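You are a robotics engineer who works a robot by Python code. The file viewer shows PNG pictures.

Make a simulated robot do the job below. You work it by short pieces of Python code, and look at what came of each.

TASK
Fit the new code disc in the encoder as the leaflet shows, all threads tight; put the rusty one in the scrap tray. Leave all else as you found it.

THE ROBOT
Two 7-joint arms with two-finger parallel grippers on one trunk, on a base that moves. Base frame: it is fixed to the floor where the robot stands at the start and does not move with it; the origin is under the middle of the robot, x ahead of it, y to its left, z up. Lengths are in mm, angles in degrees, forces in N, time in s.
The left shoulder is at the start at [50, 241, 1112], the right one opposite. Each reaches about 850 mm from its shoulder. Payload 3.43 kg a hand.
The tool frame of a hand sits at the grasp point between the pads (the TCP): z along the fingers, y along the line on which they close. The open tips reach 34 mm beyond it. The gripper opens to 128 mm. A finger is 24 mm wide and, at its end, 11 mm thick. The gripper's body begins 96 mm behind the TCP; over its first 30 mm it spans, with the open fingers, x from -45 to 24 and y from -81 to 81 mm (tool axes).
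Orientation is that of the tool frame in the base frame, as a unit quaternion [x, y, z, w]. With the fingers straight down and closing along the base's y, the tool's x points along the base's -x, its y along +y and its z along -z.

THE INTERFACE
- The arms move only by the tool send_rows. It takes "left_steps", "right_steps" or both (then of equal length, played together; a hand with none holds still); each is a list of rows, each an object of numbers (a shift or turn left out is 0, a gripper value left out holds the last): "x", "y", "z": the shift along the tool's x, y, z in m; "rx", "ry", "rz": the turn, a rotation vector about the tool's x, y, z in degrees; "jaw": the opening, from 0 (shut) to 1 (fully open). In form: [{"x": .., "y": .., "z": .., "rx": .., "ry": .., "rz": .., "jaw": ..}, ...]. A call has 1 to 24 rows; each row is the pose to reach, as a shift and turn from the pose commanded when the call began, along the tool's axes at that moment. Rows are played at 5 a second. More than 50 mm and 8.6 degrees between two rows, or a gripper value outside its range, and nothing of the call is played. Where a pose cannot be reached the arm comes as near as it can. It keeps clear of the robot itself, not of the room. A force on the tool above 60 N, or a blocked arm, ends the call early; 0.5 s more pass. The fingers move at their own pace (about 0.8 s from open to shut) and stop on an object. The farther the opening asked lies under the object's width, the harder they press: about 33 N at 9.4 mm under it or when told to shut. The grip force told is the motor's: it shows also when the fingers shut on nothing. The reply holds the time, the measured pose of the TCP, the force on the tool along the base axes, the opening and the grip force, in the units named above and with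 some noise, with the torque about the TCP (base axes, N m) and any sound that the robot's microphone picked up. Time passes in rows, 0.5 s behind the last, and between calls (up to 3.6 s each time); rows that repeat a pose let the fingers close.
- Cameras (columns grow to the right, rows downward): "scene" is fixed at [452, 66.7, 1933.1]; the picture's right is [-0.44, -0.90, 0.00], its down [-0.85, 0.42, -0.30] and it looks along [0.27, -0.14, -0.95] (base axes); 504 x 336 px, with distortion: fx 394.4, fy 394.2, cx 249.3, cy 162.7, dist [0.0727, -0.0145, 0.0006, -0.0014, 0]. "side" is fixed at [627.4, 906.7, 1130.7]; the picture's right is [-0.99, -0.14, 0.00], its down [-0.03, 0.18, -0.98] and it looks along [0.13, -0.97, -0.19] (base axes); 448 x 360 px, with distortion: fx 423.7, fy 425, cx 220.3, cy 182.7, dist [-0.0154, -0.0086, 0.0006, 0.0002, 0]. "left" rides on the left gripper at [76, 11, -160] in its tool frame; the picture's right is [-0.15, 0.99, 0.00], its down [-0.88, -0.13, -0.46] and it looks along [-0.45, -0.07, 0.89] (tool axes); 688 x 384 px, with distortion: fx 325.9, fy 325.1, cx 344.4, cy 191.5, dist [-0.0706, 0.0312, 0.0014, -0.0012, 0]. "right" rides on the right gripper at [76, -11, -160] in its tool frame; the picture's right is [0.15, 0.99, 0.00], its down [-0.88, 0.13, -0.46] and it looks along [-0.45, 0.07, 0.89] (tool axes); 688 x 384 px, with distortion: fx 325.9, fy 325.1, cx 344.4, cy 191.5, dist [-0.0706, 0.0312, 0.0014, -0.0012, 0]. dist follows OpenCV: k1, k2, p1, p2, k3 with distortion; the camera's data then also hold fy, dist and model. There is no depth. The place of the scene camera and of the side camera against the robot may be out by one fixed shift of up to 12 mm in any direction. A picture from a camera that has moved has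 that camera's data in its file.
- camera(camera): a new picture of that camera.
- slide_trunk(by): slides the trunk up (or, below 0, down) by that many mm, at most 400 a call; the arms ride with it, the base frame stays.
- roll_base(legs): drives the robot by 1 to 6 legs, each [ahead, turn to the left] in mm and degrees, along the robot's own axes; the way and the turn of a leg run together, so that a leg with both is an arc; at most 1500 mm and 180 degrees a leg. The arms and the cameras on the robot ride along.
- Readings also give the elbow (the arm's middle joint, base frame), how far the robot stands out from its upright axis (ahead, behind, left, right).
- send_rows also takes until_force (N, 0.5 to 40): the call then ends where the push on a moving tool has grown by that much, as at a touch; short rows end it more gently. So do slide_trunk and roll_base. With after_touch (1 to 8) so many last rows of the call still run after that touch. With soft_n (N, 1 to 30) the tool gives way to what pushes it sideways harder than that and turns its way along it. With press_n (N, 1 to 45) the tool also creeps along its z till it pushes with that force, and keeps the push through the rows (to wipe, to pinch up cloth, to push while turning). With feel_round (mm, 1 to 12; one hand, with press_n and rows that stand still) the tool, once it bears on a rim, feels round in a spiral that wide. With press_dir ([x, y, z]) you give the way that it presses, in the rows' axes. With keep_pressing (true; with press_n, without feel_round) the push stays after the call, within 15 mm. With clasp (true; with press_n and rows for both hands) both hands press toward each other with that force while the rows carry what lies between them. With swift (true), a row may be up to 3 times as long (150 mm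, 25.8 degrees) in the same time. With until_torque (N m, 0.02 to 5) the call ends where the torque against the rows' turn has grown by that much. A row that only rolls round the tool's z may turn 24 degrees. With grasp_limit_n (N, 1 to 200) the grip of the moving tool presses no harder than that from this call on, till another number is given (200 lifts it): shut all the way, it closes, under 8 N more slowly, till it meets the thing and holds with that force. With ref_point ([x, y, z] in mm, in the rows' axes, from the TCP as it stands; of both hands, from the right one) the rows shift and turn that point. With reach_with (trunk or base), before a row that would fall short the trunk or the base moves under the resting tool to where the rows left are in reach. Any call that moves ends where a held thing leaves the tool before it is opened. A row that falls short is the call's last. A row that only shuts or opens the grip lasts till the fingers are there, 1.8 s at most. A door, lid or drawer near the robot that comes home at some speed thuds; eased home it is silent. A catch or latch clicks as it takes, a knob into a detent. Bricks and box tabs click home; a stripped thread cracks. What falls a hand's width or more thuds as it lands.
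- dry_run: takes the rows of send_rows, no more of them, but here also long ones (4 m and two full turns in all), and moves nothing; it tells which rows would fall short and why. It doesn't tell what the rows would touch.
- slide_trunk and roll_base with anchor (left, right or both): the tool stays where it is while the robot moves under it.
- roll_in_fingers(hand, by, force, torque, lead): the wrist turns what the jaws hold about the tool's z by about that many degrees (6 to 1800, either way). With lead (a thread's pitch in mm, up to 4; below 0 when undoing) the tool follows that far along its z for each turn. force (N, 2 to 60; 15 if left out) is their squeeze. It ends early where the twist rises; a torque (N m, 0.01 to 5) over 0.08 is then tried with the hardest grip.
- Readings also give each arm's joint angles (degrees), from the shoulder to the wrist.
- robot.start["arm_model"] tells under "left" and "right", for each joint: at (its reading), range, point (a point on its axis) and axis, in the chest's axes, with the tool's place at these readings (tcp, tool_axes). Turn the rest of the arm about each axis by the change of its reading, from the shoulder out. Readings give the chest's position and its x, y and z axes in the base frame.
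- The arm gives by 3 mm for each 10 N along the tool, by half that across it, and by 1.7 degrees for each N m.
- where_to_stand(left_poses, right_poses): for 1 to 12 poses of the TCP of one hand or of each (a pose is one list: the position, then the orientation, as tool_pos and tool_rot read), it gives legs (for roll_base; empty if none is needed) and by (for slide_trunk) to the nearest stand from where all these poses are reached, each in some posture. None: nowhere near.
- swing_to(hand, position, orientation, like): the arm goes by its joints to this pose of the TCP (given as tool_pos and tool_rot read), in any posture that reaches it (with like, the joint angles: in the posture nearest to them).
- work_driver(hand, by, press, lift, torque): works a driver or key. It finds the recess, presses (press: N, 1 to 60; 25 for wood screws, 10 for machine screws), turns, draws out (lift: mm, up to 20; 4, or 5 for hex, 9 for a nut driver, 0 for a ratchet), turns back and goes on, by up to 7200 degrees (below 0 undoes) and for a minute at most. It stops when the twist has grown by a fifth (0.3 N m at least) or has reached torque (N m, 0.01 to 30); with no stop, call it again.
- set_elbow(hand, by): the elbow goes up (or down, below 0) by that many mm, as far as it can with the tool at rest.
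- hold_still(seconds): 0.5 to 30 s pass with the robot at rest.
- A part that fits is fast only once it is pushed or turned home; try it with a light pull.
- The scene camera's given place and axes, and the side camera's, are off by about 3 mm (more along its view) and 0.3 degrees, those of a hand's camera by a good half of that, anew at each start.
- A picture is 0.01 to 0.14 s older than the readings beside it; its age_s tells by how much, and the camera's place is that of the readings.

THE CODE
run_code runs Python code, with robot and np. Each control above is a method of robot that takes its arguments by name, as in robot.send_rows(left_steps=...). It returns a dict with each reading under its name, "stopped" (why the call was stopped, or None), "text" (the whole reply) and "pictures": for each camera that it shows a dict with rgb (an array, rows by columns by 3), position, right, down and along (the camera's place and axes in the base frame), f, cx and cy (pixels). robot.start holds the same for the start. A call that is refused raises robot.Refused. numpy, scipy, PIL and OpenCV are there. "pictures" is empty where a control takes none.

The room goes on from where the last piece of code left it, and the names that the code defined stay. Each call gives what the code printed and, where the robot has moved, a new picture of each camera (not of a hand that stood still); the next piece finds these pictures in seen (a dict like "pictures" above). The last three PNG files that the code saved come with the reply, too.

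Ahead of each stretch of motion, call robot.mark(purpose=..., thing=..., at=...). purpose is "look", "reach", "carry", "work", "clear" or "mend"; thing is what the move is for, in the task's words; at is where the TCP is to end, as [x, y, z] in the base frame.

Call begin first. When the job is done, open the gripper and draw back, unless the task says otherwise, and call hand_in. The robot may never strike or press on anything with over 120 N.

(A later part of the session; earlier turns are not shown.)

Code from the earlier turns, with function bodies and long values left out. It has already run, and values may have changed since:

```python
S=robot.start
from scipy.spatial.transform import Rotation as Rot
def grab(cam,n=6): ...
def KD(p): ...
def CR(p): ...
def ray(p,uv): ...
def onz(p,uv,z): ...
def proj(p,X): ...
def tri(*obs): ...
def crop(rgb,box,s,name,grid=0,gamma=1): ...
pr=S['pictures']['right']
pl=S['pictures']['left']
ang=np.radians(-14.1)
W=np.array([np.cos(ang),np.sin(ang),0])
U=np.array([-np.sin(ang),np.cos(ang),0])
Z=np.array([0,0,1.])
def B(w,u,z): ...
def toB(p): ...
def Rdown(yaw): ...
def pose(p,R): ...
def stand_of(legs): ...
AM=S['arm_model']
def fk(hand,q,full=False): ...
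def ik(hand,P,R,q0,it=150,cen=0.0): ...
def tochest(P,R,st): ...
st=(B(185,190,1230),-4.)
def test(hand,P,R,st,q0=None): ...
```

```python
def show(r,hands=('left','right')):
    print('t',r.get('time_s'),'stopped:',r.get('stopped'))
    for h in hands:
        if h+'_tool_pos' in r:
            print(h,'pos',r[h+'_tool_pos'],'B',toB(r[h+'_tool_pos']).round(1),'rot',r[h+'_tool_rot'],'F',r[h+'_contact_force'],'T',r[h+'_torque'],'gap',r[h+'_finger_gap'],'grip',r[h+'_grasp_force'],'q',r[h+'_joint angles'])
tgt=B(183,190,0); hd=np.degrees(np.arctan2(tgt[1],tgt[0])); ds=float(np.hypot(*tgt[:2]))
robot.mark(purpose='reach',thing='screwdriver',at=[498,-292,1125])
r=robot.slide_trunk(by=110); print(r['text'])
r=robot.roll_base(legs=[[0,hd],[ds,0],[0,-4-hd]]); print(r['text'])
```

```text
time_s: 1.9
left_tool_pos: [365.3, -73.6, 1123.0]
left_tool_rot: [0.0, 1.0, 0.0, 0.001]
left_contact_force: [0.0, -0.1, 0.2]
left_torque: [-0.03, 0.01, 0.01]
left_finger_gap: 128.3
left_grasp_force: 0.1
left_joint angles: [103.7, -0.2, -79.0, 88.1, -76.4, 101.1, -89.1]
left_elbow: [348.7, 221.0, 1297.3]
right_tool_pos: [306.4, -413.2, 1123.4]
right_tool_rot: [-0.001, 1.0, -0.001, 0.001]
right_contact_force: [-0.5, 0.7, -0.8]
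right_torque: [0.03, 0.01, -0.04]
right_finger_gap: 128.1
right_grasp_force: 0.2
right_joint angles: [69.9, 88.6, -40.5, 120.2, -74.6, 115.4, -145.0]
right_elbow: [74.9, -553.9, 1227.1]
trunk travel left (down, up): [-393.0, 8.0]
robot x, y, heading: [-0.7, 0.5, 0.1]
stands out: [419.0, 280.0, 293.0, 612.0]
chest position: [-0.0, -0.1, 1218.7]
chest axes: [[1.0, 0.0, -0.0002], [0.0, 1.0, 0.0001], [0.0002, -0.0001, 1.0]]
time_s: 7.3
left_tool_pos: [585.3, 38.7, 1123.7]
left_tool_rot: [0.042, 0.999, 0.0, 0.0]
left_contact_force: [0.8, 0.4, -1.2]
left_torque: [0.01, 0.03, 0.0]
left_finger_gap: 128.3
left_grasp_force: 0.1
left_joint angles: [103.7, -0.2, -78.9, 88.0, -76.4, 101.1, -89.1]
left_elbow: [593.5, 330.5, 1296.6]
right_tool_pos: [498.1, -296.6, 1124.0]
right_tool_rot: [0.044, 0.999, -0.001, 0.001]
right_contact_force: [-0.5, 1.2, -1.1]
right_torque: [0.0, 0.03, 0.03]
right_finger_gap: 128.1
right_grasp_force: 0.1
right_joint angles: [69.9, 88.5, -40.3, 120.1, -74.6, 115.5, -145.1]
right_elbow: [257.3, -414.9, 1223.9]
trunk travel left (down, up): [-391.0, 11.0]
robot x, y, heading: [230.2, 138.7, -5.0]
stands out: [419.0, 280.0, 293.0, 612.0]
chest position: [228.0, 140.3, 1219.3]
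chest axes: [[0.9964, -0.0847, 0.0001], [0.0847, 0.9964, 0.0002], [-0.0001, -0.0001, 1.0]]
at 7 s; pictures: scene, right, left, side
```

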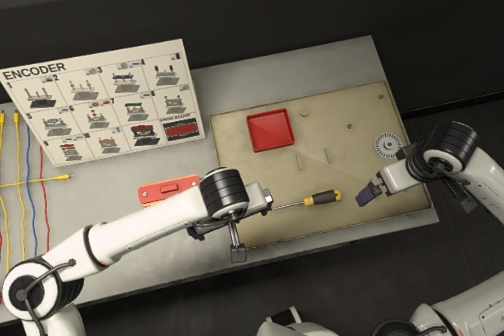

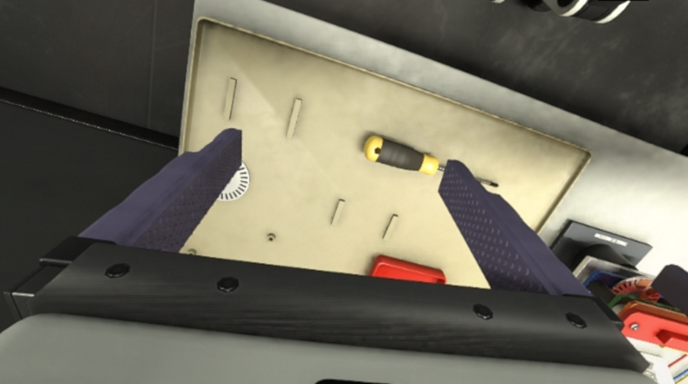

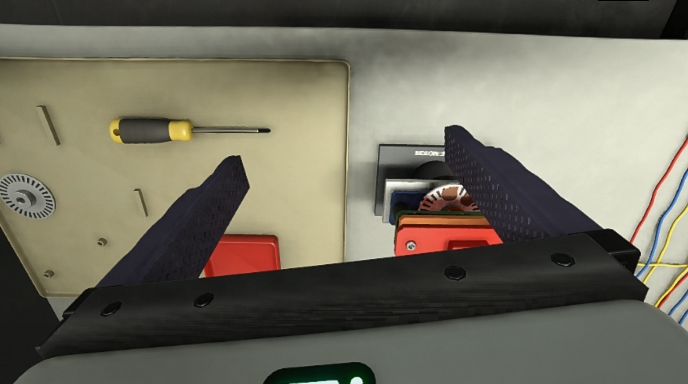

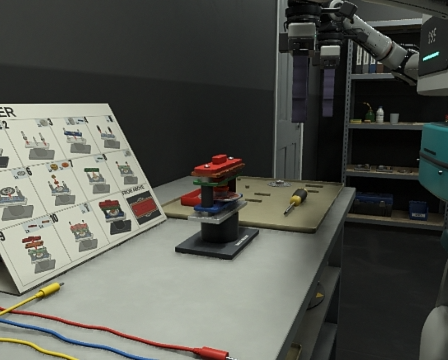

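```python
def grab(cam,n=6):
    rs=[robot.camera(camera=cam) for _ in range(n)]
    ps=[r['pictures'][cam] for r in rs]
    p=dict(ps[-1]); p['rgb']=np.mean([q['rgb'].astype(float) for q in ps],0)
    p['position']=np.mean([q['position'] for q in ps],0)
    M=np.mean([CR(q) for q in ps],0); u,s,vt=np.linalg.svd(M); M=u@vt
    p['right'],p['down'],p['along']=M
    p['possd']=np.std([q['position'] for q in ps],0)
    p['rs']=[{k:v for k,v in r.items() if k!='pictures'} for r in rs]
    return p
l1=grab('left');r1=grab('right')
print(l1['possd'],l1['rs'][0]['text'])
crop(l1['rgb'],(90,100,290,170),7,'a.png',10)
crop(r1['rgb'],(345,120,515,205),8,'b.png',10)
crop(l1['rgb'],(365,130,515,270),8,'c.png',10)
```

```text
[0.00000000e+00 7.10542736e-15 2.27373675e-13] taken
at 7 s; pictures: a.png, b.png, c.png
```

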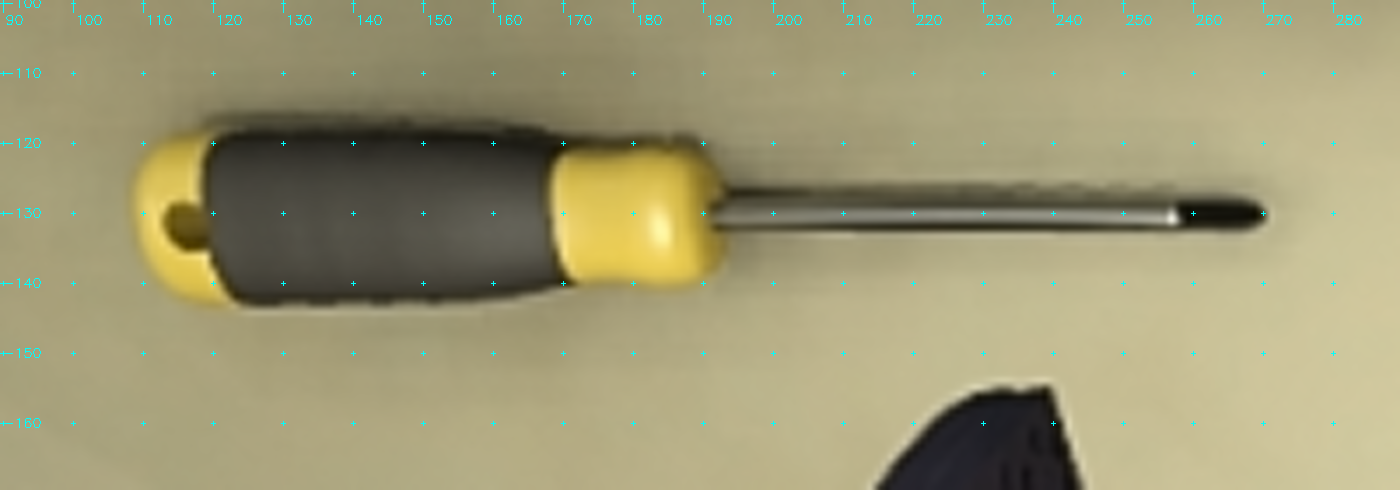

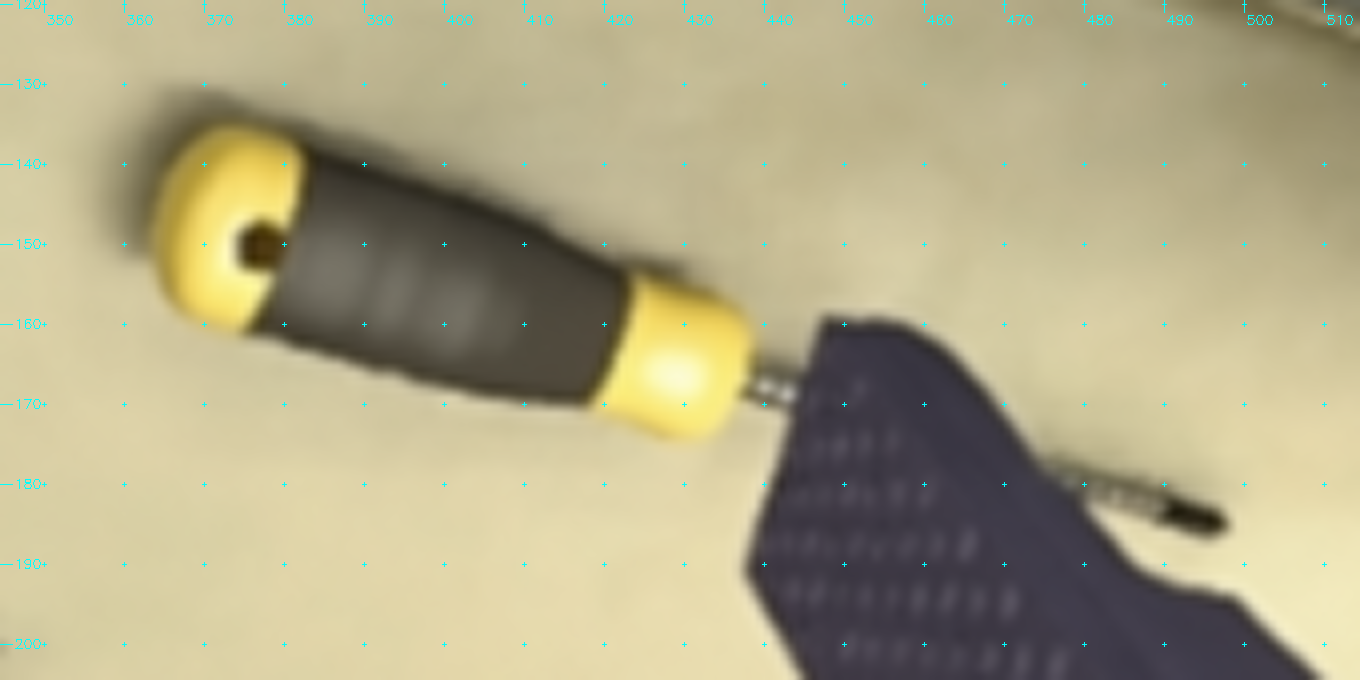

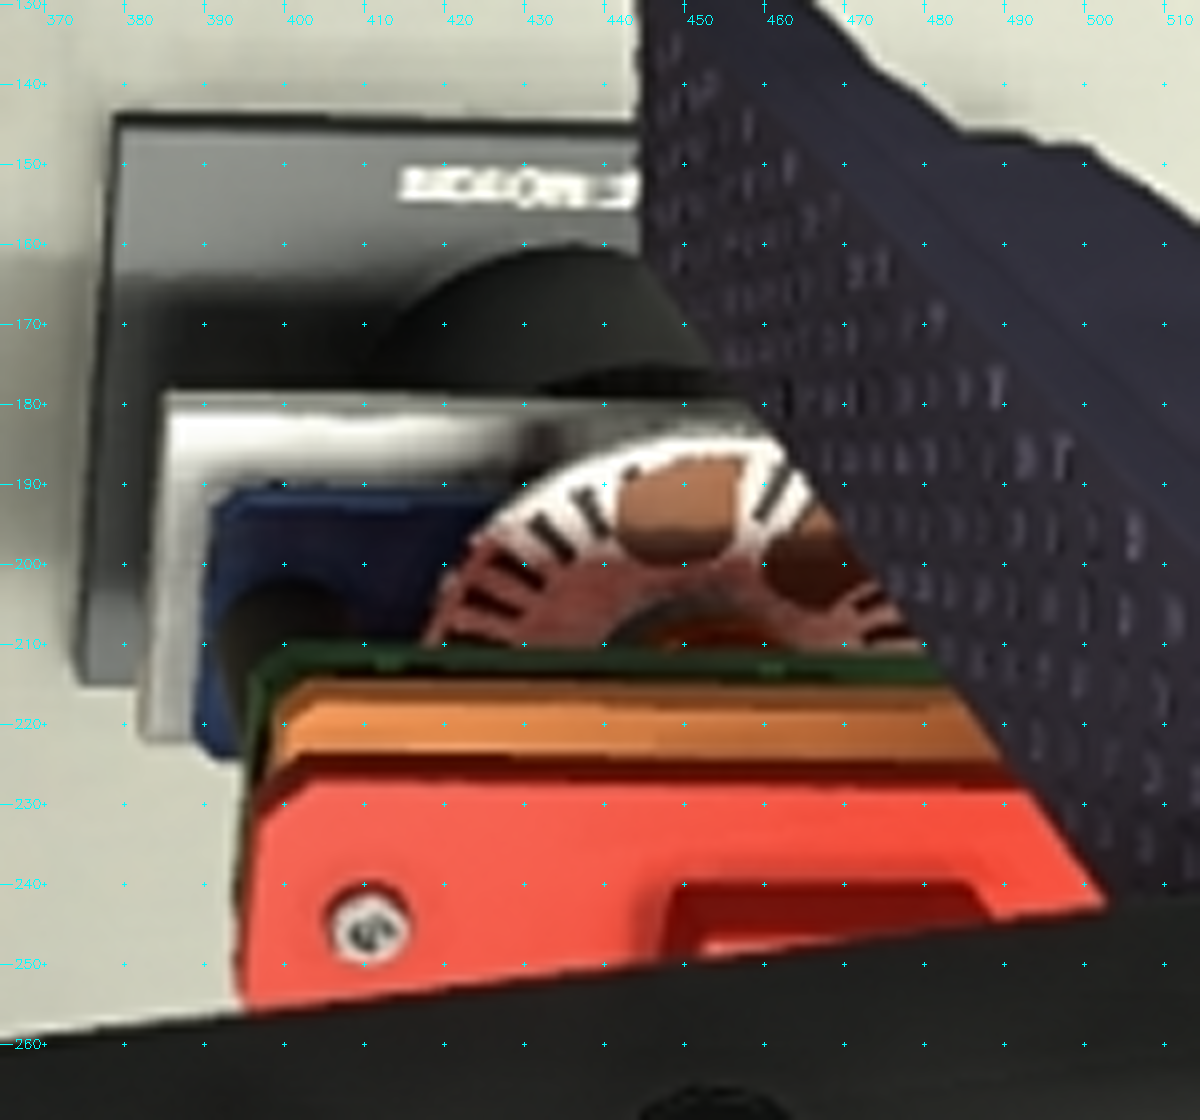

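```python
crop(r1['rgb'],(600,290,688,360),10,'a.png',10)
crop(r1['rgb'],(180,60,420,270),5,'b.png',10)
crop(l1['rgb'],(0,90,170,290),6,'c.png',10)
def triB(*o):
    X,e=tri(*o); return X,toB(X).round(1),e
print('tip',triB((l1,(270.2,130)),(r1,(498,185))))
print('black start',triB((l1,(257.7,130)),(r1,(489.5,182.6))))
print('hole',triB((l1,(115.8,132)),(r1,(377,150.3))))
for p,h in ((l1,'left'),(r1,'right')):
    R=Rot.from_quat(r[h+'_tool_rot']); print(R.inv().apply(p['position']-r[h+'_tool_pos']))
```

```text
tip (array([607.1, -68.4, 869.9]), array([605.5,  81.6, 869.9]), [1.4, 1.4])
black start (array([602.7, -83.4, 872.8]), array([604.9,  65.9, 872.8]), [1.5, 1.5])
hole (array([ 557.1, -251.2,  895.5]), array([ 601.5, -107.9,  895.5]), [1.6, 1.6])
[  76.34367646    9.22459018 -158.2       ]
[  76.17088362  -11.57613244 -160.43743218]
at 7 s; pictures: a.png, b.png, c.png
```

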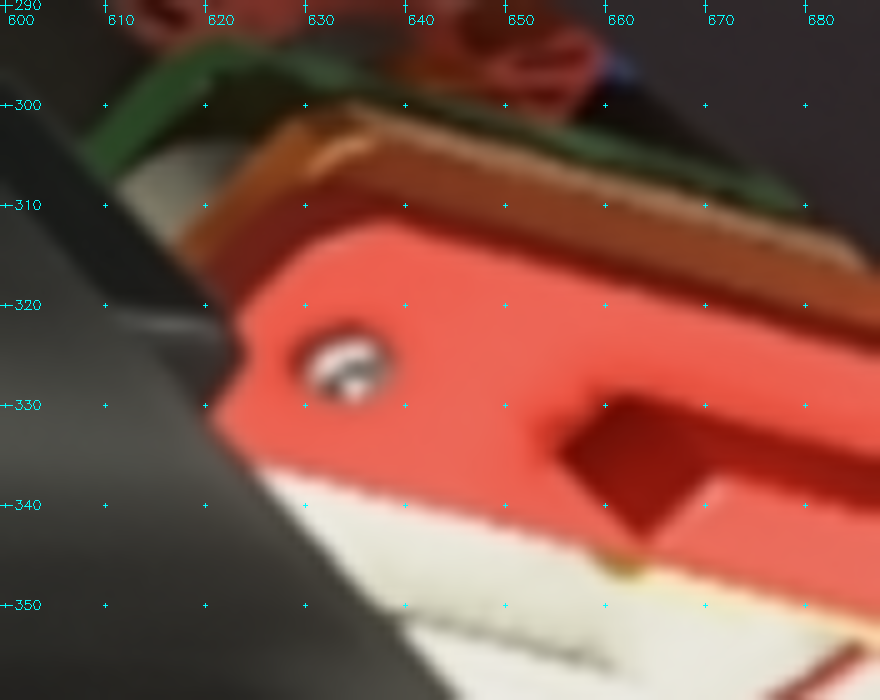

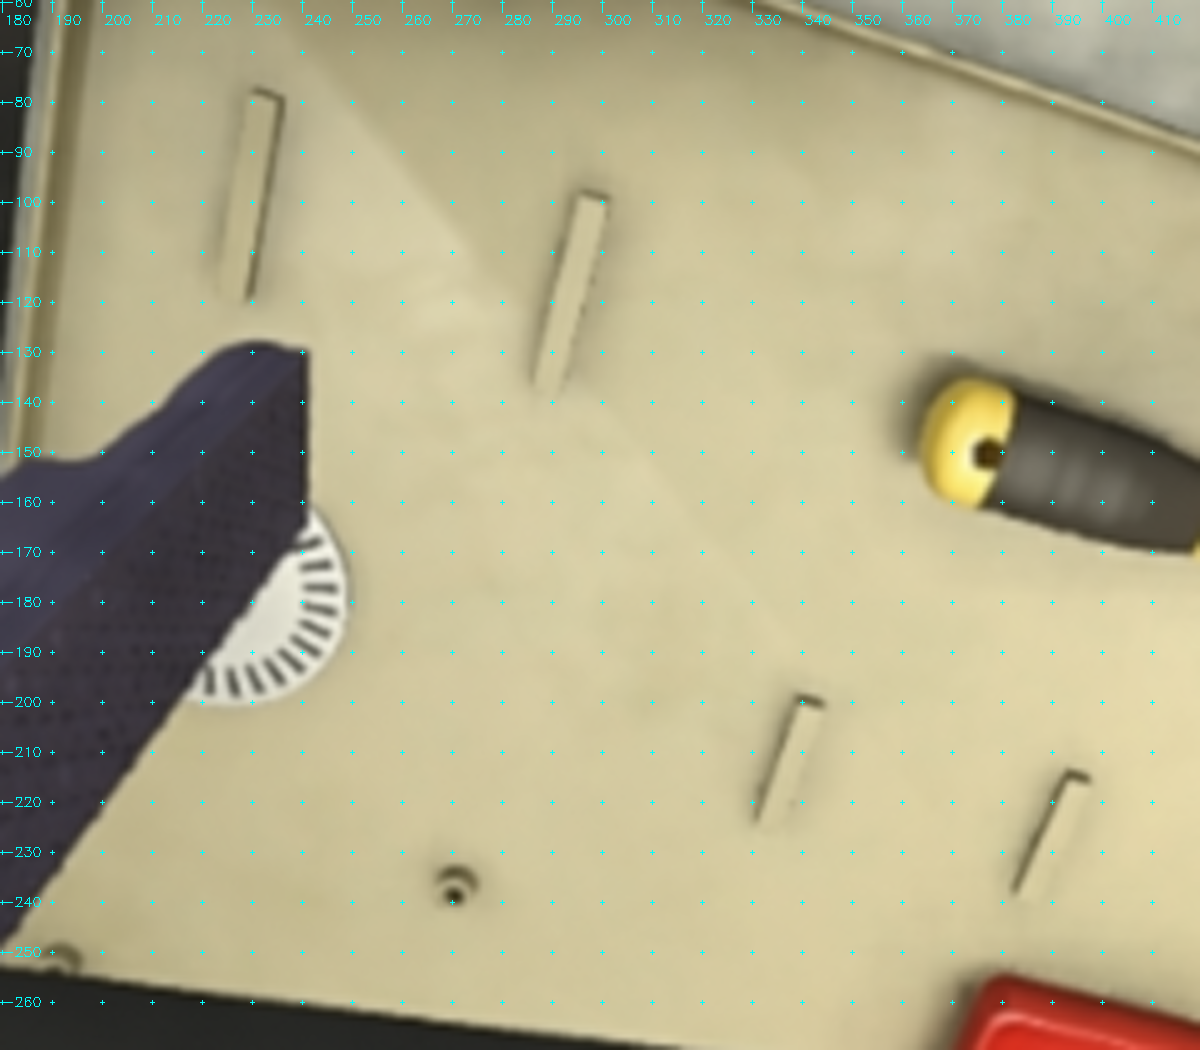

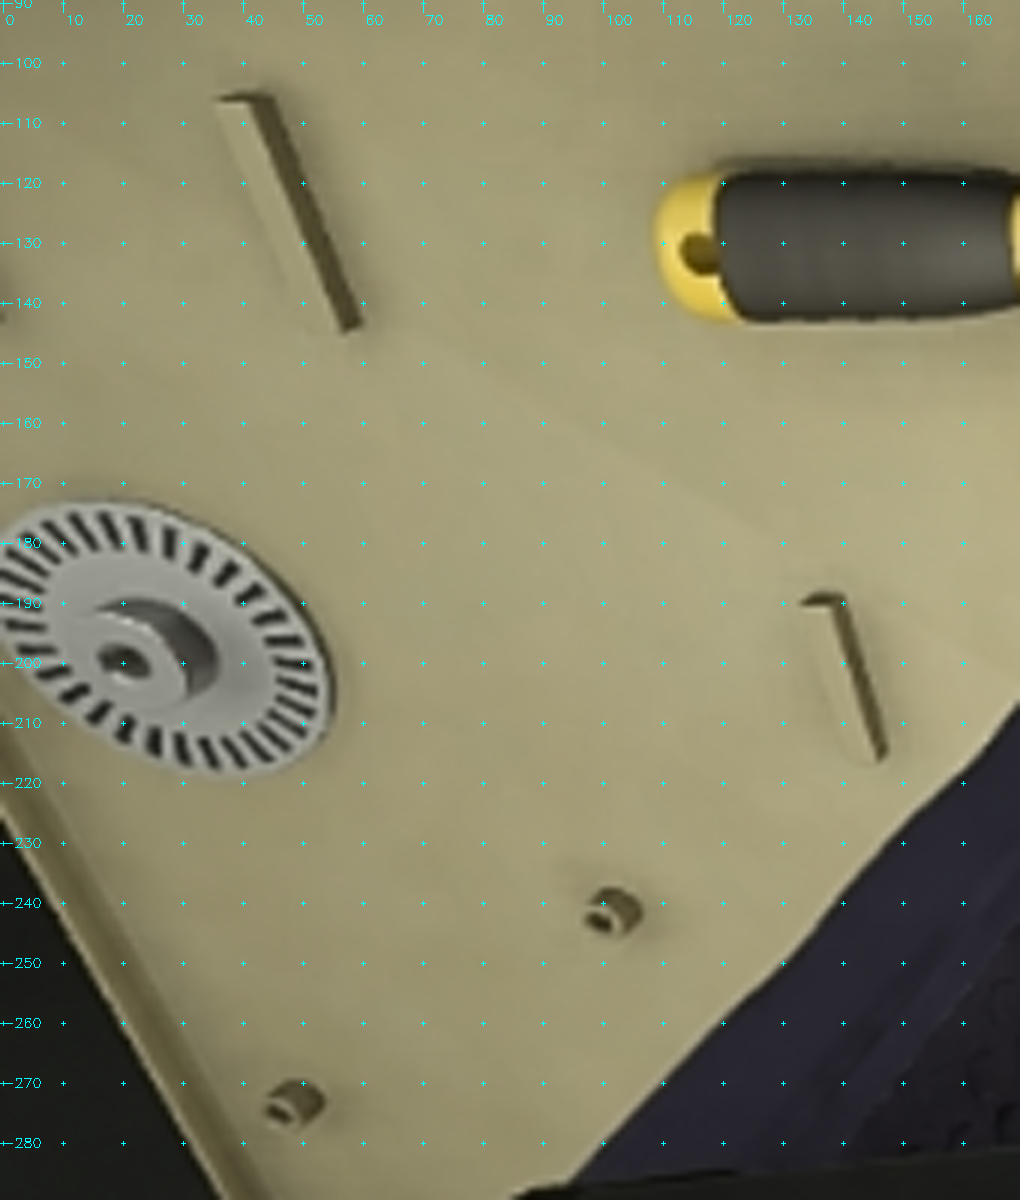

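```python
from scipy.optimize import least_squares
print('screwR',triB((l1,(410.7,246.3)),(r1,(634.3,326.5))))
print('cup1',triB((l1,(99.5,243)),(r1,(270.3,238.8))))
crop(l1['rgb'],(200,145,260,205),12,'a.png',10,gamma=.6)
crop(l1['rgb'],(430,115,490,175),12,'b.png',10,gamma=.6)
for p,h in ((l1,'left'),(r1,'right')):
    R=Rot.from_quat(r[h+'_tool_rot']); P=np.array(r[h+'_tool_pos'])
    pts=[[x,y,34] for y in(-64.1,64.1) for x in (12,-12)]
    print(h,proj(p,R.apply(pts)+P).round(1).tolist())
crop(r1['rgb'],(200,115,260,175),12,'c.png',10,gamma=.6)
```

```text
screwR (array([ 718.6,   73.3, 1018.3]), array([ 679.1,  246.2, 1018.3]), [1.4, 1.4])
cup1 (array([ 717.7, -396.4,  872.1]), array([ 792.6, -209.6,  872.1]), [2.5, 2.5])
left [[245.0, 157.5], [255.1, 190.8], [449.3, 128.9], [449.5, 164.9]]
right [[243.6, 128.6], [243.0, 164.4], [445.5, 157.6], [435.5, 190.5]]
at 7 s; pictures: a.png, b.png, c.png
```

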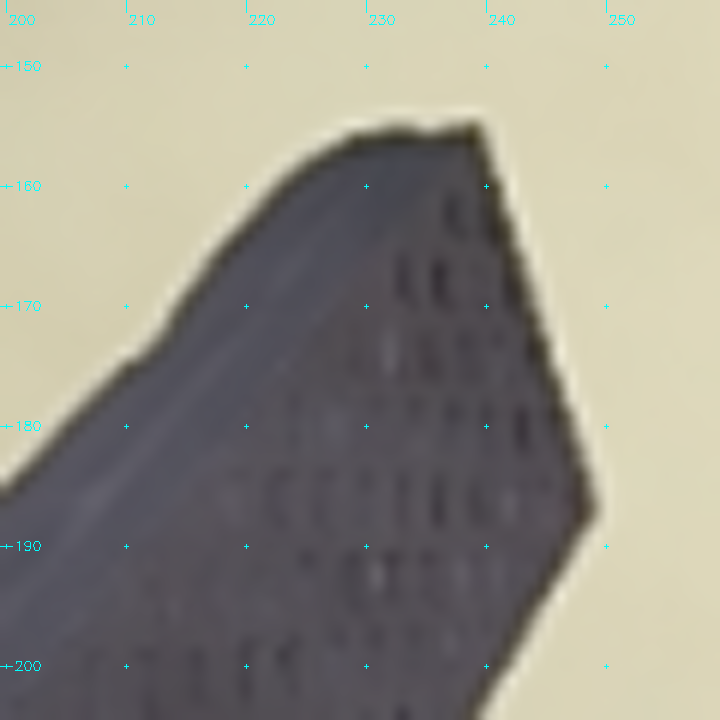

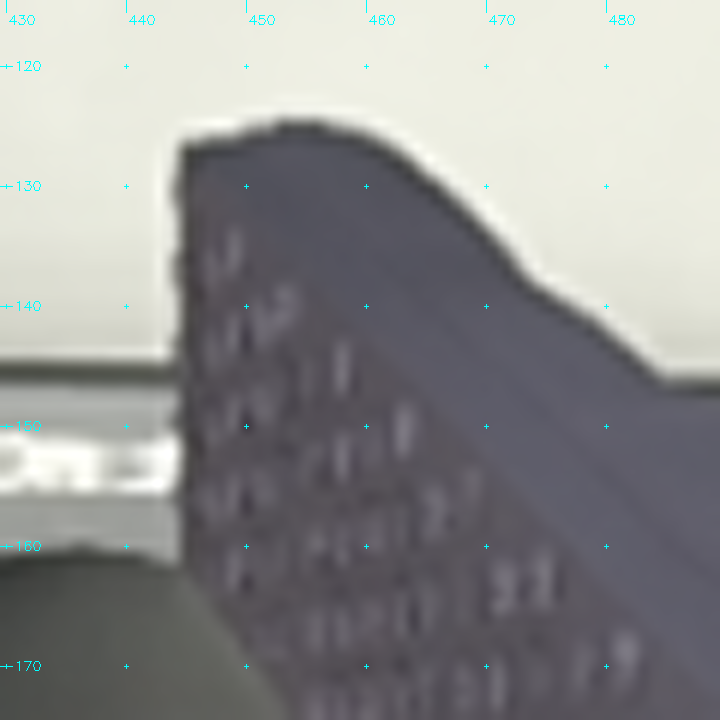

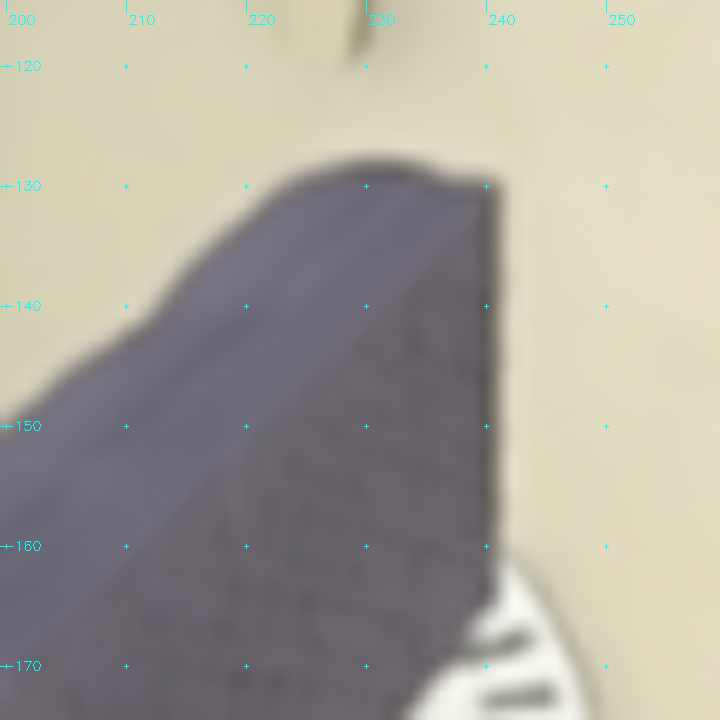

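```python
from scipy.spatial.transform import Slerp
from scipy.ndimage import gaussian_filter1d
last=r
CMD={h:(np.array(r[h+'_tool_pos']),Rot.from_quat(r[h+'_tool_rot'])) for h in('left','right')}
LOG=[]
def rd(r,h): return np.array(r[h+'_tool_pos'],float),Rot.from_quat(r[h+'_tool_rot'])
def dense(h,wps,rnd=12,vs=45.,ws=8.0):
    Ps=[CMD[h][0]]+[np.array(w[0],float) for w in wps]; Rs=[CMD[h][1]]+[w[1] for w in wps]
    sp=[w[2] if len(w)>2 else 1. for w in wps]
    c=[max(np.linalg.norm(Ps[i+1]-Ps[i])/vs/sp[i],np.degrees((Rs[i].inv()*Rs[i+1]).magnitude())/ws/sp[i],1e-3) for i in range(len(wps))]
    return np.r_[0,np.cumsum(c)],np.array(Ps),Rot.concatenate(Rs)
def nrows(T): return int(np.ceil(T+(1.0 if T>1.5 else 0)))
def sample(h,wps,n=None):
    t,Ps,Rs=dense(h,wps); T=t[-1]
    if n is None: n=nrows(T)
    w=np.ones(n)
    if n>=3: w[0]=.55; w[-1]=.45
    s=np.cumsum(w)/w.sum()*T; s[-1]=T; s=np.clip(s,0,T)
    P=np.array([np.interp(s,t,Ps[:,k]) for k in range(3)]).T
    return P,Slerp(t,Rs)(s)
def mkrows(h,P,R,jaw=None,j0=None):
    P0,R0=CMD[h]; rows=[]; n=len(P)
    for i in range(n):
        d=R0.inv().apply(P[i]-P0)/1000; rv=np.degrees((R0.inv()*R[i]).as_rotvec())
        row=dict(zip(('x','y','z','rx','ry','rz'),map(float,np.r_[d,rv])))
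        if jaw is not None: row['jaw']=float(np.clip((jaw if j0 is None else j0+(jaw-j0)*min(1,(i+1)/max(1,n-1)))/128.,0,1))
        rows.append(row)
    return rows
def upd(r,pred={},k=.35):
    global last
    last=r
    for h in('left','right'):
        if h+'_tool_pos' not in r: continue
        Pm,Rm=rd(r,h); Pp,Rp=pred.get(h,CMD[h])
        e=Pm-Pp; er=(Rm*Rp.inv()).as_rotvec(); F=np.linalg.norm(r[h+'_contact_force'])
        if np.linalg.norm(e)>3.5 or np.degrees(np.linalg.norm(er))>1.5 or (r.get('stopped') and h in pred): CMD[h]=(Pm,Rm)
        else:
            kk=k if F<4 else 0
            CMD[h]=(Pp+kk*e,Rot.from_rotvec(kk*er)*Rp)
        LOG.append((r.get('time_s'),h,e))
def go(left=None,right=None,lj=None,rj=None,n=None,dry=False,quiet=False,**kw):
    W_={h:w for h,w in(('left',left),('right',right)) if w}
    if n is None: n=max(nrows(dense(h,w)[0][-1]) for h,w in W_.items())
    args={};pred={}
    for h,w in W_.items():
        P,R=sample(h,w,n); j=lj if h=='left' else rj
        args[h+'_steps']=mkrows(h,P,R,j); pred[h]=(P[-1],R[n-1])
    if dry:
        r=robot.dry_run(**args); print('rows',n,r['text']); return r
    r=robot.send_rows(**args,**kw); upd(r,pred)
    if not quiet:
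        show(r,tuple(W_)); extra(r)
        for h in W_: print('  err',h,toB(rd(r,h)[0]-pred[h][0]).round(1),np.degrees((rd(r,h)[1]*pred[h][1].inv()).as_rotvec()).round(2))
    return r
def extra(r):
    std=('time_s','left_','right_','trunk travel','robot x','stands out','chest')
    for l in r['text'].split('\n'):
        if not l.startswith(std): print('  >>',l)
def state(): 
    ax=np.array(last['chest axes']); return np.array(last['chest position']),np.degrees(np.arctan2(ax[0][1],ax[0][0]))
for px in [(270.2,130),(192,130),(168.5,130),(108.5,130.5)]:
    z=np.interp(px[0],[108,150,270],[881,879,870.5]); print(px,toB(onz(l1,px,z)).round(1))
for px,z in [((498,185),870.5),((437.8,167.4),876),((421.5,162),878),((363.5,146.5),881)]: print(px,toB(onz(r1,px,z)).round(1))
def Rhor(psi): # fingers level, heading psi, tool x down
    z=np.array([np.cos(np.radians(psi)),np.sin(np.radians(psi)),0]); x=-Z
    return Rot.from_matrix(np.array([x,np.cross(z,x),z]).T)
def chain(hand,wps,n=20,q=None,start=None):
    sv=CMD[hand]
    if start: CMD[hand]=start
    P,R=sample(hand,wps,n); CMD[hand]=sv
    q=np.array(q if q is not None else last[hand+'_joint angles'])
    for i in range(n):
        p,rr=tochest(P[i],R[i],state()); q,e,a=ik(hand,p,rr,q,60)
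        if i%4==3 or e>1: 
            f=fk(hand,q,True)[2]; c,hh=state(); T=lambda v:toB(Rot.from_euler('z',hh,degrees=True).apply(v)+c).round(0)
            print(i,q.round(0),round(e,1),round(a,1),'elbow',T(f[3]),'wrist',T(f[5]))
    return q
q=chain('right',[(B(603,-35,905),Rdown(-104))])
for psi in(-14,16,46):
    print(psi); chain('right',[(B(603,-35,960),Rdown(-104)),(B(660,110,1070),Rhor(psi))],q=q,start=(B(603,-35,905),Rdown(-104)))
chain('left',[(B(660,110,1230),Rdown(106))]);
```

```text
(270.2, 130) [603.9  81.8 870.5]
(192, 130) [602.9 -19.  876. ]
(168.5, 130) [602.5 -49.2 877.7]
(108.5, 130.5) [ 602.4 -127.4  881. ]
(498, 185) [606.8  81.5 870.5]
(437.8, 167.4) [607.  -15.9 876. ]
(421.5, 162) [605.9 -41.2 878. ]
(363.5, 146.5) [ 608.2 -123.3  881. ]
3 [  66.   87.  -45.  124.  -79.  109. -123.] 0.0 0.0 elbow [ 359. -338. 1220.] wrist [ 564. -141. 1319.]
7 [ 62.  83. -49. 126. -85. 103. -98.] 0.0 0.0 elbow [ 378. -331. 1205.] wrist [ 574. -114. 1273.]
11 [ 58.  77. -53. 126. -92.  98. -73.] 0.0 0.0 elbow [ 400. -320. 1184.] wrist [ 584.  -86. 1227.]
15 [  54.   70.  -57.  124. -100.   95.  -49.] 0.0 0.0 elbow [ 423. -305. 1158.] wrist [ 594.  -59. 1181.]
19 [  51.   64.  -60.  121. -107.   93.  -29.] 0.0 0.0 elbow [ 439. -287. 1132.] wrist [ 603.  -35. 1141.]
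-14
3 [  61.   58.  -60.  128. -110.  107.  -27.] 0.0 0.0 elbow [ 475. -263. 1141.] wrist [ 573.   14. 1204.]
7 [  79.   47.  -84.  135. -125.  114.  -25.] 0.0 0.0 elbow [ 528. -214. 1177.] wrist [ 512.   86. 1194.]
11 [ 100.   31. -114.  139. -134.  114.  -18.] 0.0 0.0 elbow [ 567. -136. 1259.] wrist [ 458.  125. 1158.]
15 [ 113.    9. -137.  139. -141.  114.  -11.] 0.0 0.0 elbow [ 567.  -25. 1326.] wrist [ 426.  129. 1109.]
17 [ 117.   -3. -146.  139. -145.  114.   -8.] 5.3 1.1 elbow [ 551.   33. 1343.] wrist [ 420.  122. 1087.]
18 [ 116.   -5. -146.  138. -149.  114.  -10.] 27.6 5.8 elbow [ 548.   47. 1340.] wrist [ 414.  126. 1083.]
19 [ 116.   -6. -146.  138. -151.  114.  -11.] 37.3 7.9 elbow [ 547.   52. 1339.] wrist [ 412.  128. 1081.]
16
3 [  60.   61.  -60.  131. -112.  104.  -30.] 0.0 0.0 elbow [ 465. -273. 1144.] wrist [ 560.    6. 1204.]
7 [  63.   54.  -71.  143. -138.  109.  -39.] 1.5 0.3 elbow [ 490. -248. 1137.] wrist [ 487.   49. 1188.]
8 [  64.   54.  -74.  143. -146.  109.  -42.] 13.7 2.6 elbow [ 493. -244. 1136.] wrist [ 483.   54. 1177.]
9 [  64.   53.  -79.  143. -154.  109.  -46.] 25.2 4.6 elbow [ 494. -242. 1136.] wrist [ 479.   57. 1163.]
10 [  65.   53.  -83.  143. -162.  107.  -50.] 35.5 6.2 elbow [ 494. -242. 1136.] wrist [ 474.   57. 1148.]
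11 [  90.   51. -112.  143. -163.  102.  -38.] 44.1 7.4 elbow [ 518. -231. 1211.] wrist [ 470.   56. 1137.]
12 [ 116.   35. -143.  143. -163.   96.  -17.] 50.7 8.0 elbow [ 540. -164. 1321.] wrist [ 467.   54. 1128.]
13 [ 119.   27. -146.  143. -163.   97.  -12.] 46.8 9.1 elbow [ 546. -129. 1342.] wrist [ 462.   63. 1126.]
14 [ 120.   22. -146.  143. -163.   99.  -10.] 43.3 11.1 elbow [ 549. -100. 1353.] wrist [ 455.   74. 1126.]
15 [ 123.   14. -146.  143. -163.  101.   -5.] 53.1 13.2 elbow [ 547.  -57. 1369.] wrist [ 445.   89. 1127.]
16 [ 126.   -1. -146.  143. -163.  104.    6.] 95.8 17.0 elbow [ 528.   18. 1390.] wrist [ 425.  110. 1123.]
17 [ 131.  -22. -146.  143. -163.  107.   26.] 166.3 27.9 elbow [ 475.  122. 1395.] wrist [ 392.  126. 1105.]
18 [ 131.  -22. -146.  143. -163.  110.   26.] 160.3 31.9 elbow [ 475.  122. 1394.] wrist [ 392.  126. 1105.]
19 [ 131.  -22. -146.  143. -163.  111.   26.] 157.9 34.2 elbow [ 475.  122. 1394.] wrist [ 392.  126. 1105.]
46
3 [  58.   64.  -58.  134. -114.   98.  -34.] 0.0 0.0 elbow [ 449. -286. 1149.] wrist [ 548.   -7. 1202.]
6 [  57.   66.  -63.  143. -135.   93.  -43.] 16.1 2.7 elbow [ 441. -291. 1149.] wrist [5.010e+02 1.000e+00 1.186e+03]
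7 [  55.   68.  -65.  143. -143.   89.  -47.] 37.0 5.8 elbow [ 433. -297. 1150.] wrist [ 499.   -4. 1172.]
8 [  53.   70.  -68.  143. -152.   84.  -51.] 57.0 8.2 elbow [ 422. -304. 1153.] wrist [ 497.  -13. 1157.]
9 [  51.   73.  -70.  143. -161.   78.  -55.] 73.1 9.9 elbow [ 409. -312. 1158.] wrist [ 493.  -24. 1141.]
10 [  47.   76.  -70.  143. -163.   71.  -57.] 81.1 13.0 elbow [ 395. -319. 1160.] wrist [ 486.  -35. 1124.]
11 [  30.   77.  -57.  143. -163.   65.  -62.] 97.1 20.0 elbow [ 374. -325. 1151.] wrist [ 479.  -46. 1109.]
12 [ -12.   59.  -13.  143. -163.   55.  -94.] 77.6 15.9 elbow [ 302. -299. 1053.] wrist [ 469.  -52. 1093.]
13 [ -18.   43.   -3.  143. -163.   46. -125.] 46.9 5.4 elbow [ 257. -253.  996.] wrist [ 465.  -57. 1087.]
14 [ -19.   47.   -3.  143. -161.   35. -129.] 19.8 2.2 elbow [ 262. -271. 1014.] wrist [ 465.  -62. 1089.]
15 [ -19.   53.   -4.  142. -158.   24. -134.] 0.0 0.0 elbow [ 273. -289. 1035.] wrist [ 471.  -68. 1087.]
19 [   8.   73.  -32.  126. -158.  -10. -140.] 0.0 0.0 elbow [ 353. -322. 1120.] wrist [ 542.  -95. 1070.]
3 [107.  -3. -79.  80. -75. 102. -73.] 0.0 0.0 elbow [ 494.  448. 1313.] wrist [ 577.  167. 1380.]
7 [111.  -8. -80.  69. -73. 103. -55.] 0.0 0.0 elbow [ 488.  422. 1329.] wrist [ 599.  152. 1402.]
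11 [114. -14. -82.  56. -71. 105. -39.] 0.0 0.0 elbow [ 479.  390. 1343.] wrist [ 620.  137. 1424.]
15 [118. -22. -83.  38. -70. 107. -25.] 0.0 0.0 elbow [ 463.  345. 1351.] wrist [ 642.  123. 1447.]
16 [119. -22. -86.  32. -68. 108. -22.] 23.7 2.6 elbow [ 460.  344. 1357.] wrist [ 658.  143. 1461.]
17 [120. -22. -88.  26. -67. 108. -20.] 50.4 5.6 elbow [ 457.  343. 1362.] wrist [ 673.  168. 1475.]
18 [121. -22. -89.  19. -66. 110. -18.] 78.8 8.7 elbow [ 456.  343. 1364.] wrist [ 686.  196. 1489.]
19 [121. -22. -89.  22. -66. 109. -14.] 66.0 7.2 elbow [ 455.  343. 1365.] wrist [ 680.  184. 1486.]
at 7 s; pictures: none, as the robot has not moved
```

```python
def w2(v):
    c,hh=state(); return Rot.from_euler('z',hh,degrees=True).apply(v)+c
def ikall(hand,P,R,qref,N=12):
    p,rr=tochest(P,R,state()); rg=np.array(AM[hand]['range']); out=[]; rng=np.random.default_rng(0)
    for i in range(N):
        q0=np.array(qref,float) if i==0 else np.r_[qref[:4],rng.uniform(rg[4:,0],rg[4:,1])]
        q,e,a=ik(hand,p,rr,q0,60,.1)
        if e<.5 and a<.3 and not any(np.abs(q-o).max()<25 for o in out): out.append(q)
    return sorted(out,key=lambda q:np.abs(q-qref).max())
qpick=np.array([51,64,-60,121,-107,93,-29.])
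for w,u,psi in [(580,190,76),(580,190,56),(580,190,40),(620,170,46),(580,200,90)]:
    print(w,u,psi)
    for q in ikall('right',B(w,u,1070),Rhor(psi),qpick)[:3]:
        f=fk('right',q,True)[2]; print('  ',q.round(0),toB(w2(f[3])).round(0))
chain('left',[(B(580,190,1220),Rdown(146))]);
```

```text
580 190 76
   [ 56.  68. -81. 120.   2.  30.  63.] [ 432. -296. 1146.]
   [ 33.  64. -54. 120. -21.  32.  82.] [ 410. -292. 1100.]
   [  83.   67. -113.  120. -155.  -33. -138.] [ 456. -289. 1195.]
580 190 56
   [ 15.  65. -44. 135. -23.   3.  77.] [ 369. -302. 1085.]
   [ 18.  66. -47. 135.  14.   3.  40.] [ 374. -304. 1092.]
   [  20.   67.  -50.  135. -147.   -3. -158.] [ 377. -305. 1097.]
580 190 40
620 170 46
   [  9.  63. -37. 135. -10.  -5.  63.] [ 358. -298. 1071.]
   [ 14.  65. -43. 135. -42.  -6.  97.] [ 368. -303. 1085.]
   [  -9.   32.   -7.  135. -105.   33.  143.] [ 280. -201.  955.]
580 200 90
   [ 63.  60. -84. 108.  -7.  47.  73.] [ 469. -268. 1141.]
   [ 39.  55. -54. 108. -28.  51.  91.] [ 443. -258. 1077.]
   [  94.   55. -124.  108. -158.  -49. -131.] [ 502. -250. 1222.]
3 [107.   0. -80.  86. -73. 101. -63.] 0.0 0.0 elbow [ 492.  467. 1314.] wrist [ 562.  182. 1378.]
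7 [111.   0. -81.  83. -70. 101. -33.] 0.0 0.0 elbow [ 485.  466. 1334.] wrist [ 567.  184. 1398.]
11 [115.   0. -83.  80. -66. 101.  -4.] 0.0 0.0 elbow [ 476.  464. 1355.] wrist [ 571.  186. 1418.]
15 [120.  -0. -86.  77. -61. 100.  24.] 0.0 0.0 elbow [ 465.  460. 1375.] wrist [ 576.  188. 1439.]
19 [124.  -1. -88.  73. -57. 100.  48.] 0.0 0.0 elbow [ 455.  456. 1393.] wrist [ 580.  190. 1456.]
at 7 s; pictures: none, as the robot has not moved
```

```python
robot.mark(purpose='reach',thing='screwdriver',at=B(605,-32,901).tolist())
r=go(left=[(B(580,200,1215),Rdown(-14.1))],right=[(B(605,-32,1010),Rdown(-95)),(B(605,-32,950),Rdown(-104.1))],lj=56,rj=52)
r2=grab('right');l2=grab('left')
crop(r2['rgb'],(240,0,460,280),4,'a.png',10)
```

```text
t 10.7 stopped: None
left pos [612.2, 51.0, 1214.6] B [ 581.3  198.6 1214.6] rot [0.122, 0.993, -0.001, 0.0] F [0.7, -0.8, 0.5] T [0.01, -0.02, 0.0] gap 56.1 grip 0.1 q [119.2, 0.6, -83.1, 74.7, -62.9, 103.5, -109.9]
right pos [577.4, -176.5, 950.4] B [603.  -30.5 950.4] rot [0.788, 0.616, 0.002, -0.001] F [0.8, -0.6, 0.8] T [0.03, 0.0, 0.02] gap 52.0 grip 0.1 q [54.9, 64.1, -55.8, 122.3, -101.3, 99.0, -28.1]
  >> left joints allow a turn about the tool's z of: [60.0, -320.0]
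  >> right joints allow a turn about the tool's z of: [200.0, -140.0]
  err left [ 1.3 -1.4 -0.4] [-0.11  0.01  0.09]
  err right [-2.   1.5  0.4] [ 0.23 -0.11  0.13]
at 11 s; pictures: scene, right, left, side, a.png
```

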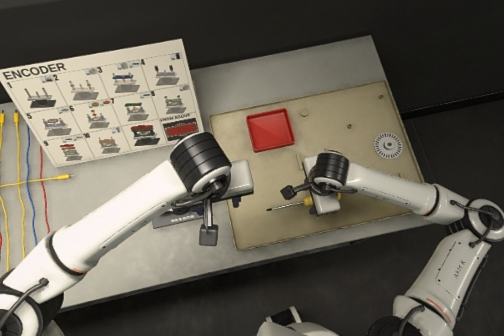

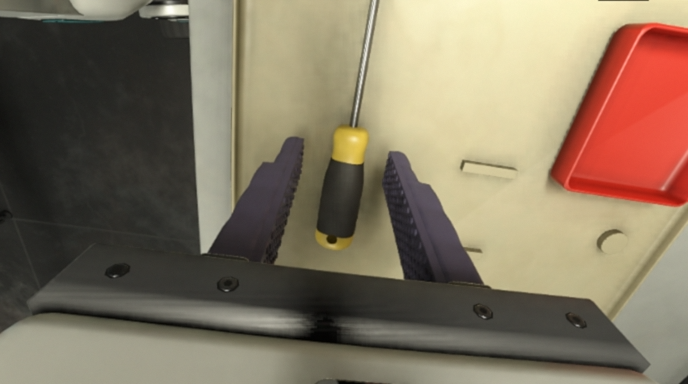

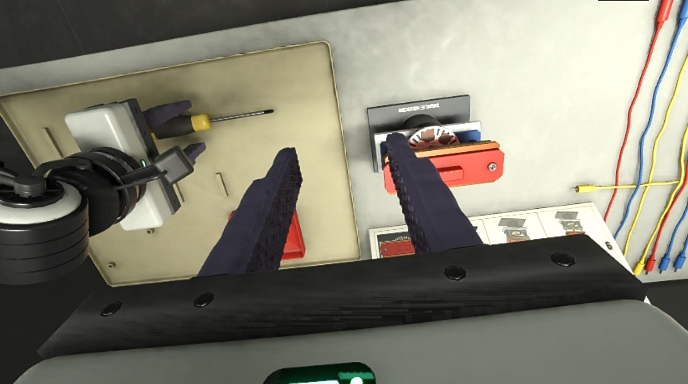

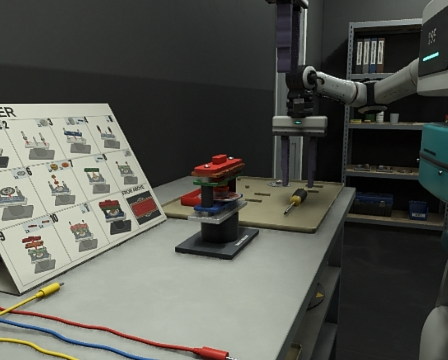

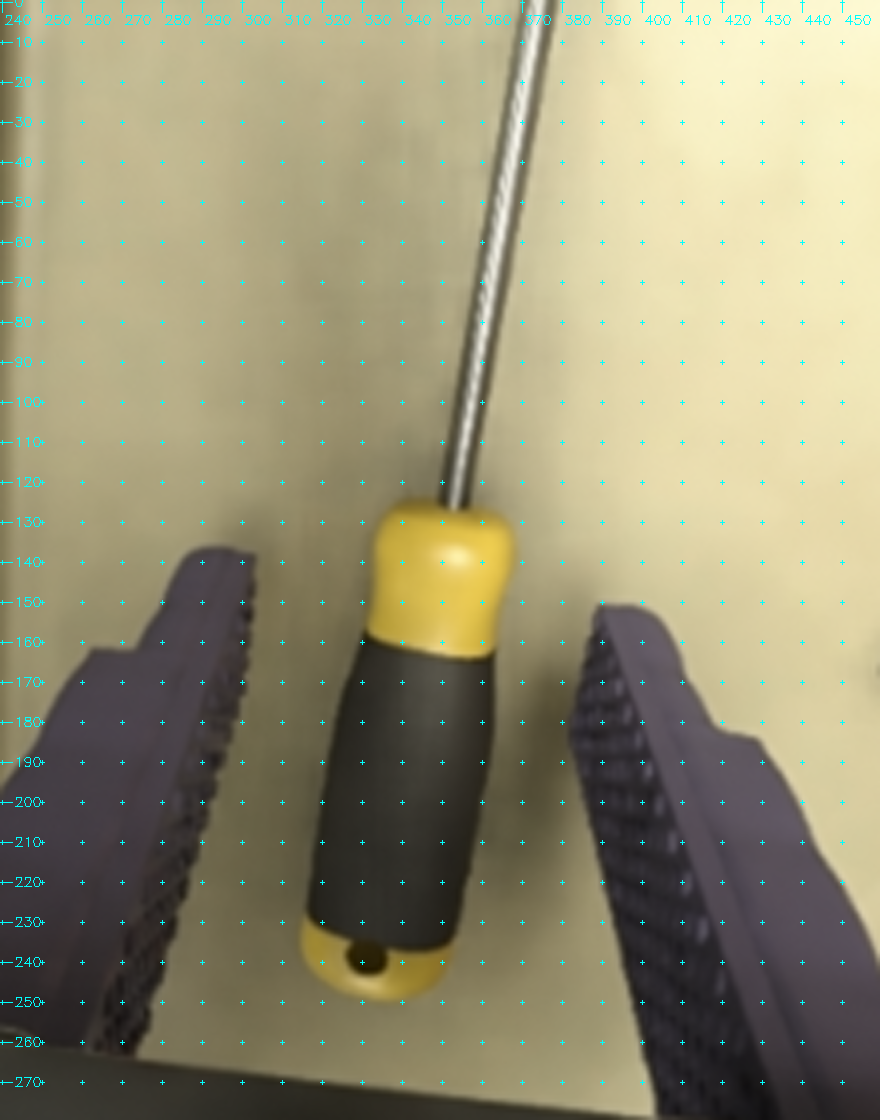

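```python
def mount(h):
    s=1 if h=='left' else -1; a=np.radians(8.42)*s; t=np.radians(27.2)
    right=np.array([-np.sin(a),np.cos(a),0]); e=np.array([np.cos(a),np.sin(a),0])
    along=-np.sin(t)*e+np.cos(t)*Z; down=np.cross(along,right)
    return np.array([76.,11*s,-160]),np.array([right,down,along])
def tool_from_cam(p,h):
    m,M=mount(h); R=Rot.from_matrix(CR(p).T@M); return p['position']-R.apply(m),R
for p,h in((l2,'left'),(r2,'right'),(seen['left'],'left') if False else (l1,'left'),(r1,'right')):
    P,R=tool_from_cam(p,h); print(h,toB(P).round(1),R.as_quat().round(4),p['age_s'])
print(l2['rs'][0].keys())
print('hole',triB((l1,(115.8,132)),(r1,(377,150.3)),(r2,(331,238.8))))
print('hole',triB((r1,(377,150.3)),(r2,(331,238.8))))
for px,z in [((353,127),877),((347,162),888),((373.5,0),872),((335,235),895)]: print(px,toB(onz(r2,px,z)).round(1))
crop(l2['rgb'],(355,85,515,205),8,'a.png',10)
crop(l2['rgb'],(365,195,625,270),5,'b.png')
```

```text
left [ 580.2  199.3 1214. ] [ 1.216e-01  9.926e-01 -6.000e-04 -1.300e-03] 0.049
right [601.7 -31.  948.5] [ 0.7888  0.6146  0.0025 -0.0027] 0.022
left [ 558.1  178.1 1121.9] [ 4.210e-02  9.991e-01 -5.000e-04 -4.000e-04] 0.034
right [ 554.7 -166.6 1124.2] [ 4.270e-02  9.991e-01 -2.000e-04 -6.000e-04] 0.04
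dict_keys(['stopped', 'text', 'taken'])
hole (array([ 557.6, -251.1,  894.4]), array([ 602. , -107.7,  894.4]), [1.9, 1.5, 0.8])
hole (array([ 558.6, -251. ,  894. ]), array([ 602.9, -107.4,  894. ]), [0.7, 0.7])
(353, 127) [606.5 -19.  877. ]
(347, 162) [605.5 -42.4 888. ]
(373.5, 0) [606.8  64.5 872. ]
(335, 235) [ 604.9 -102.3  895. ]
at 11 s; pictures: a.png, b.png
```

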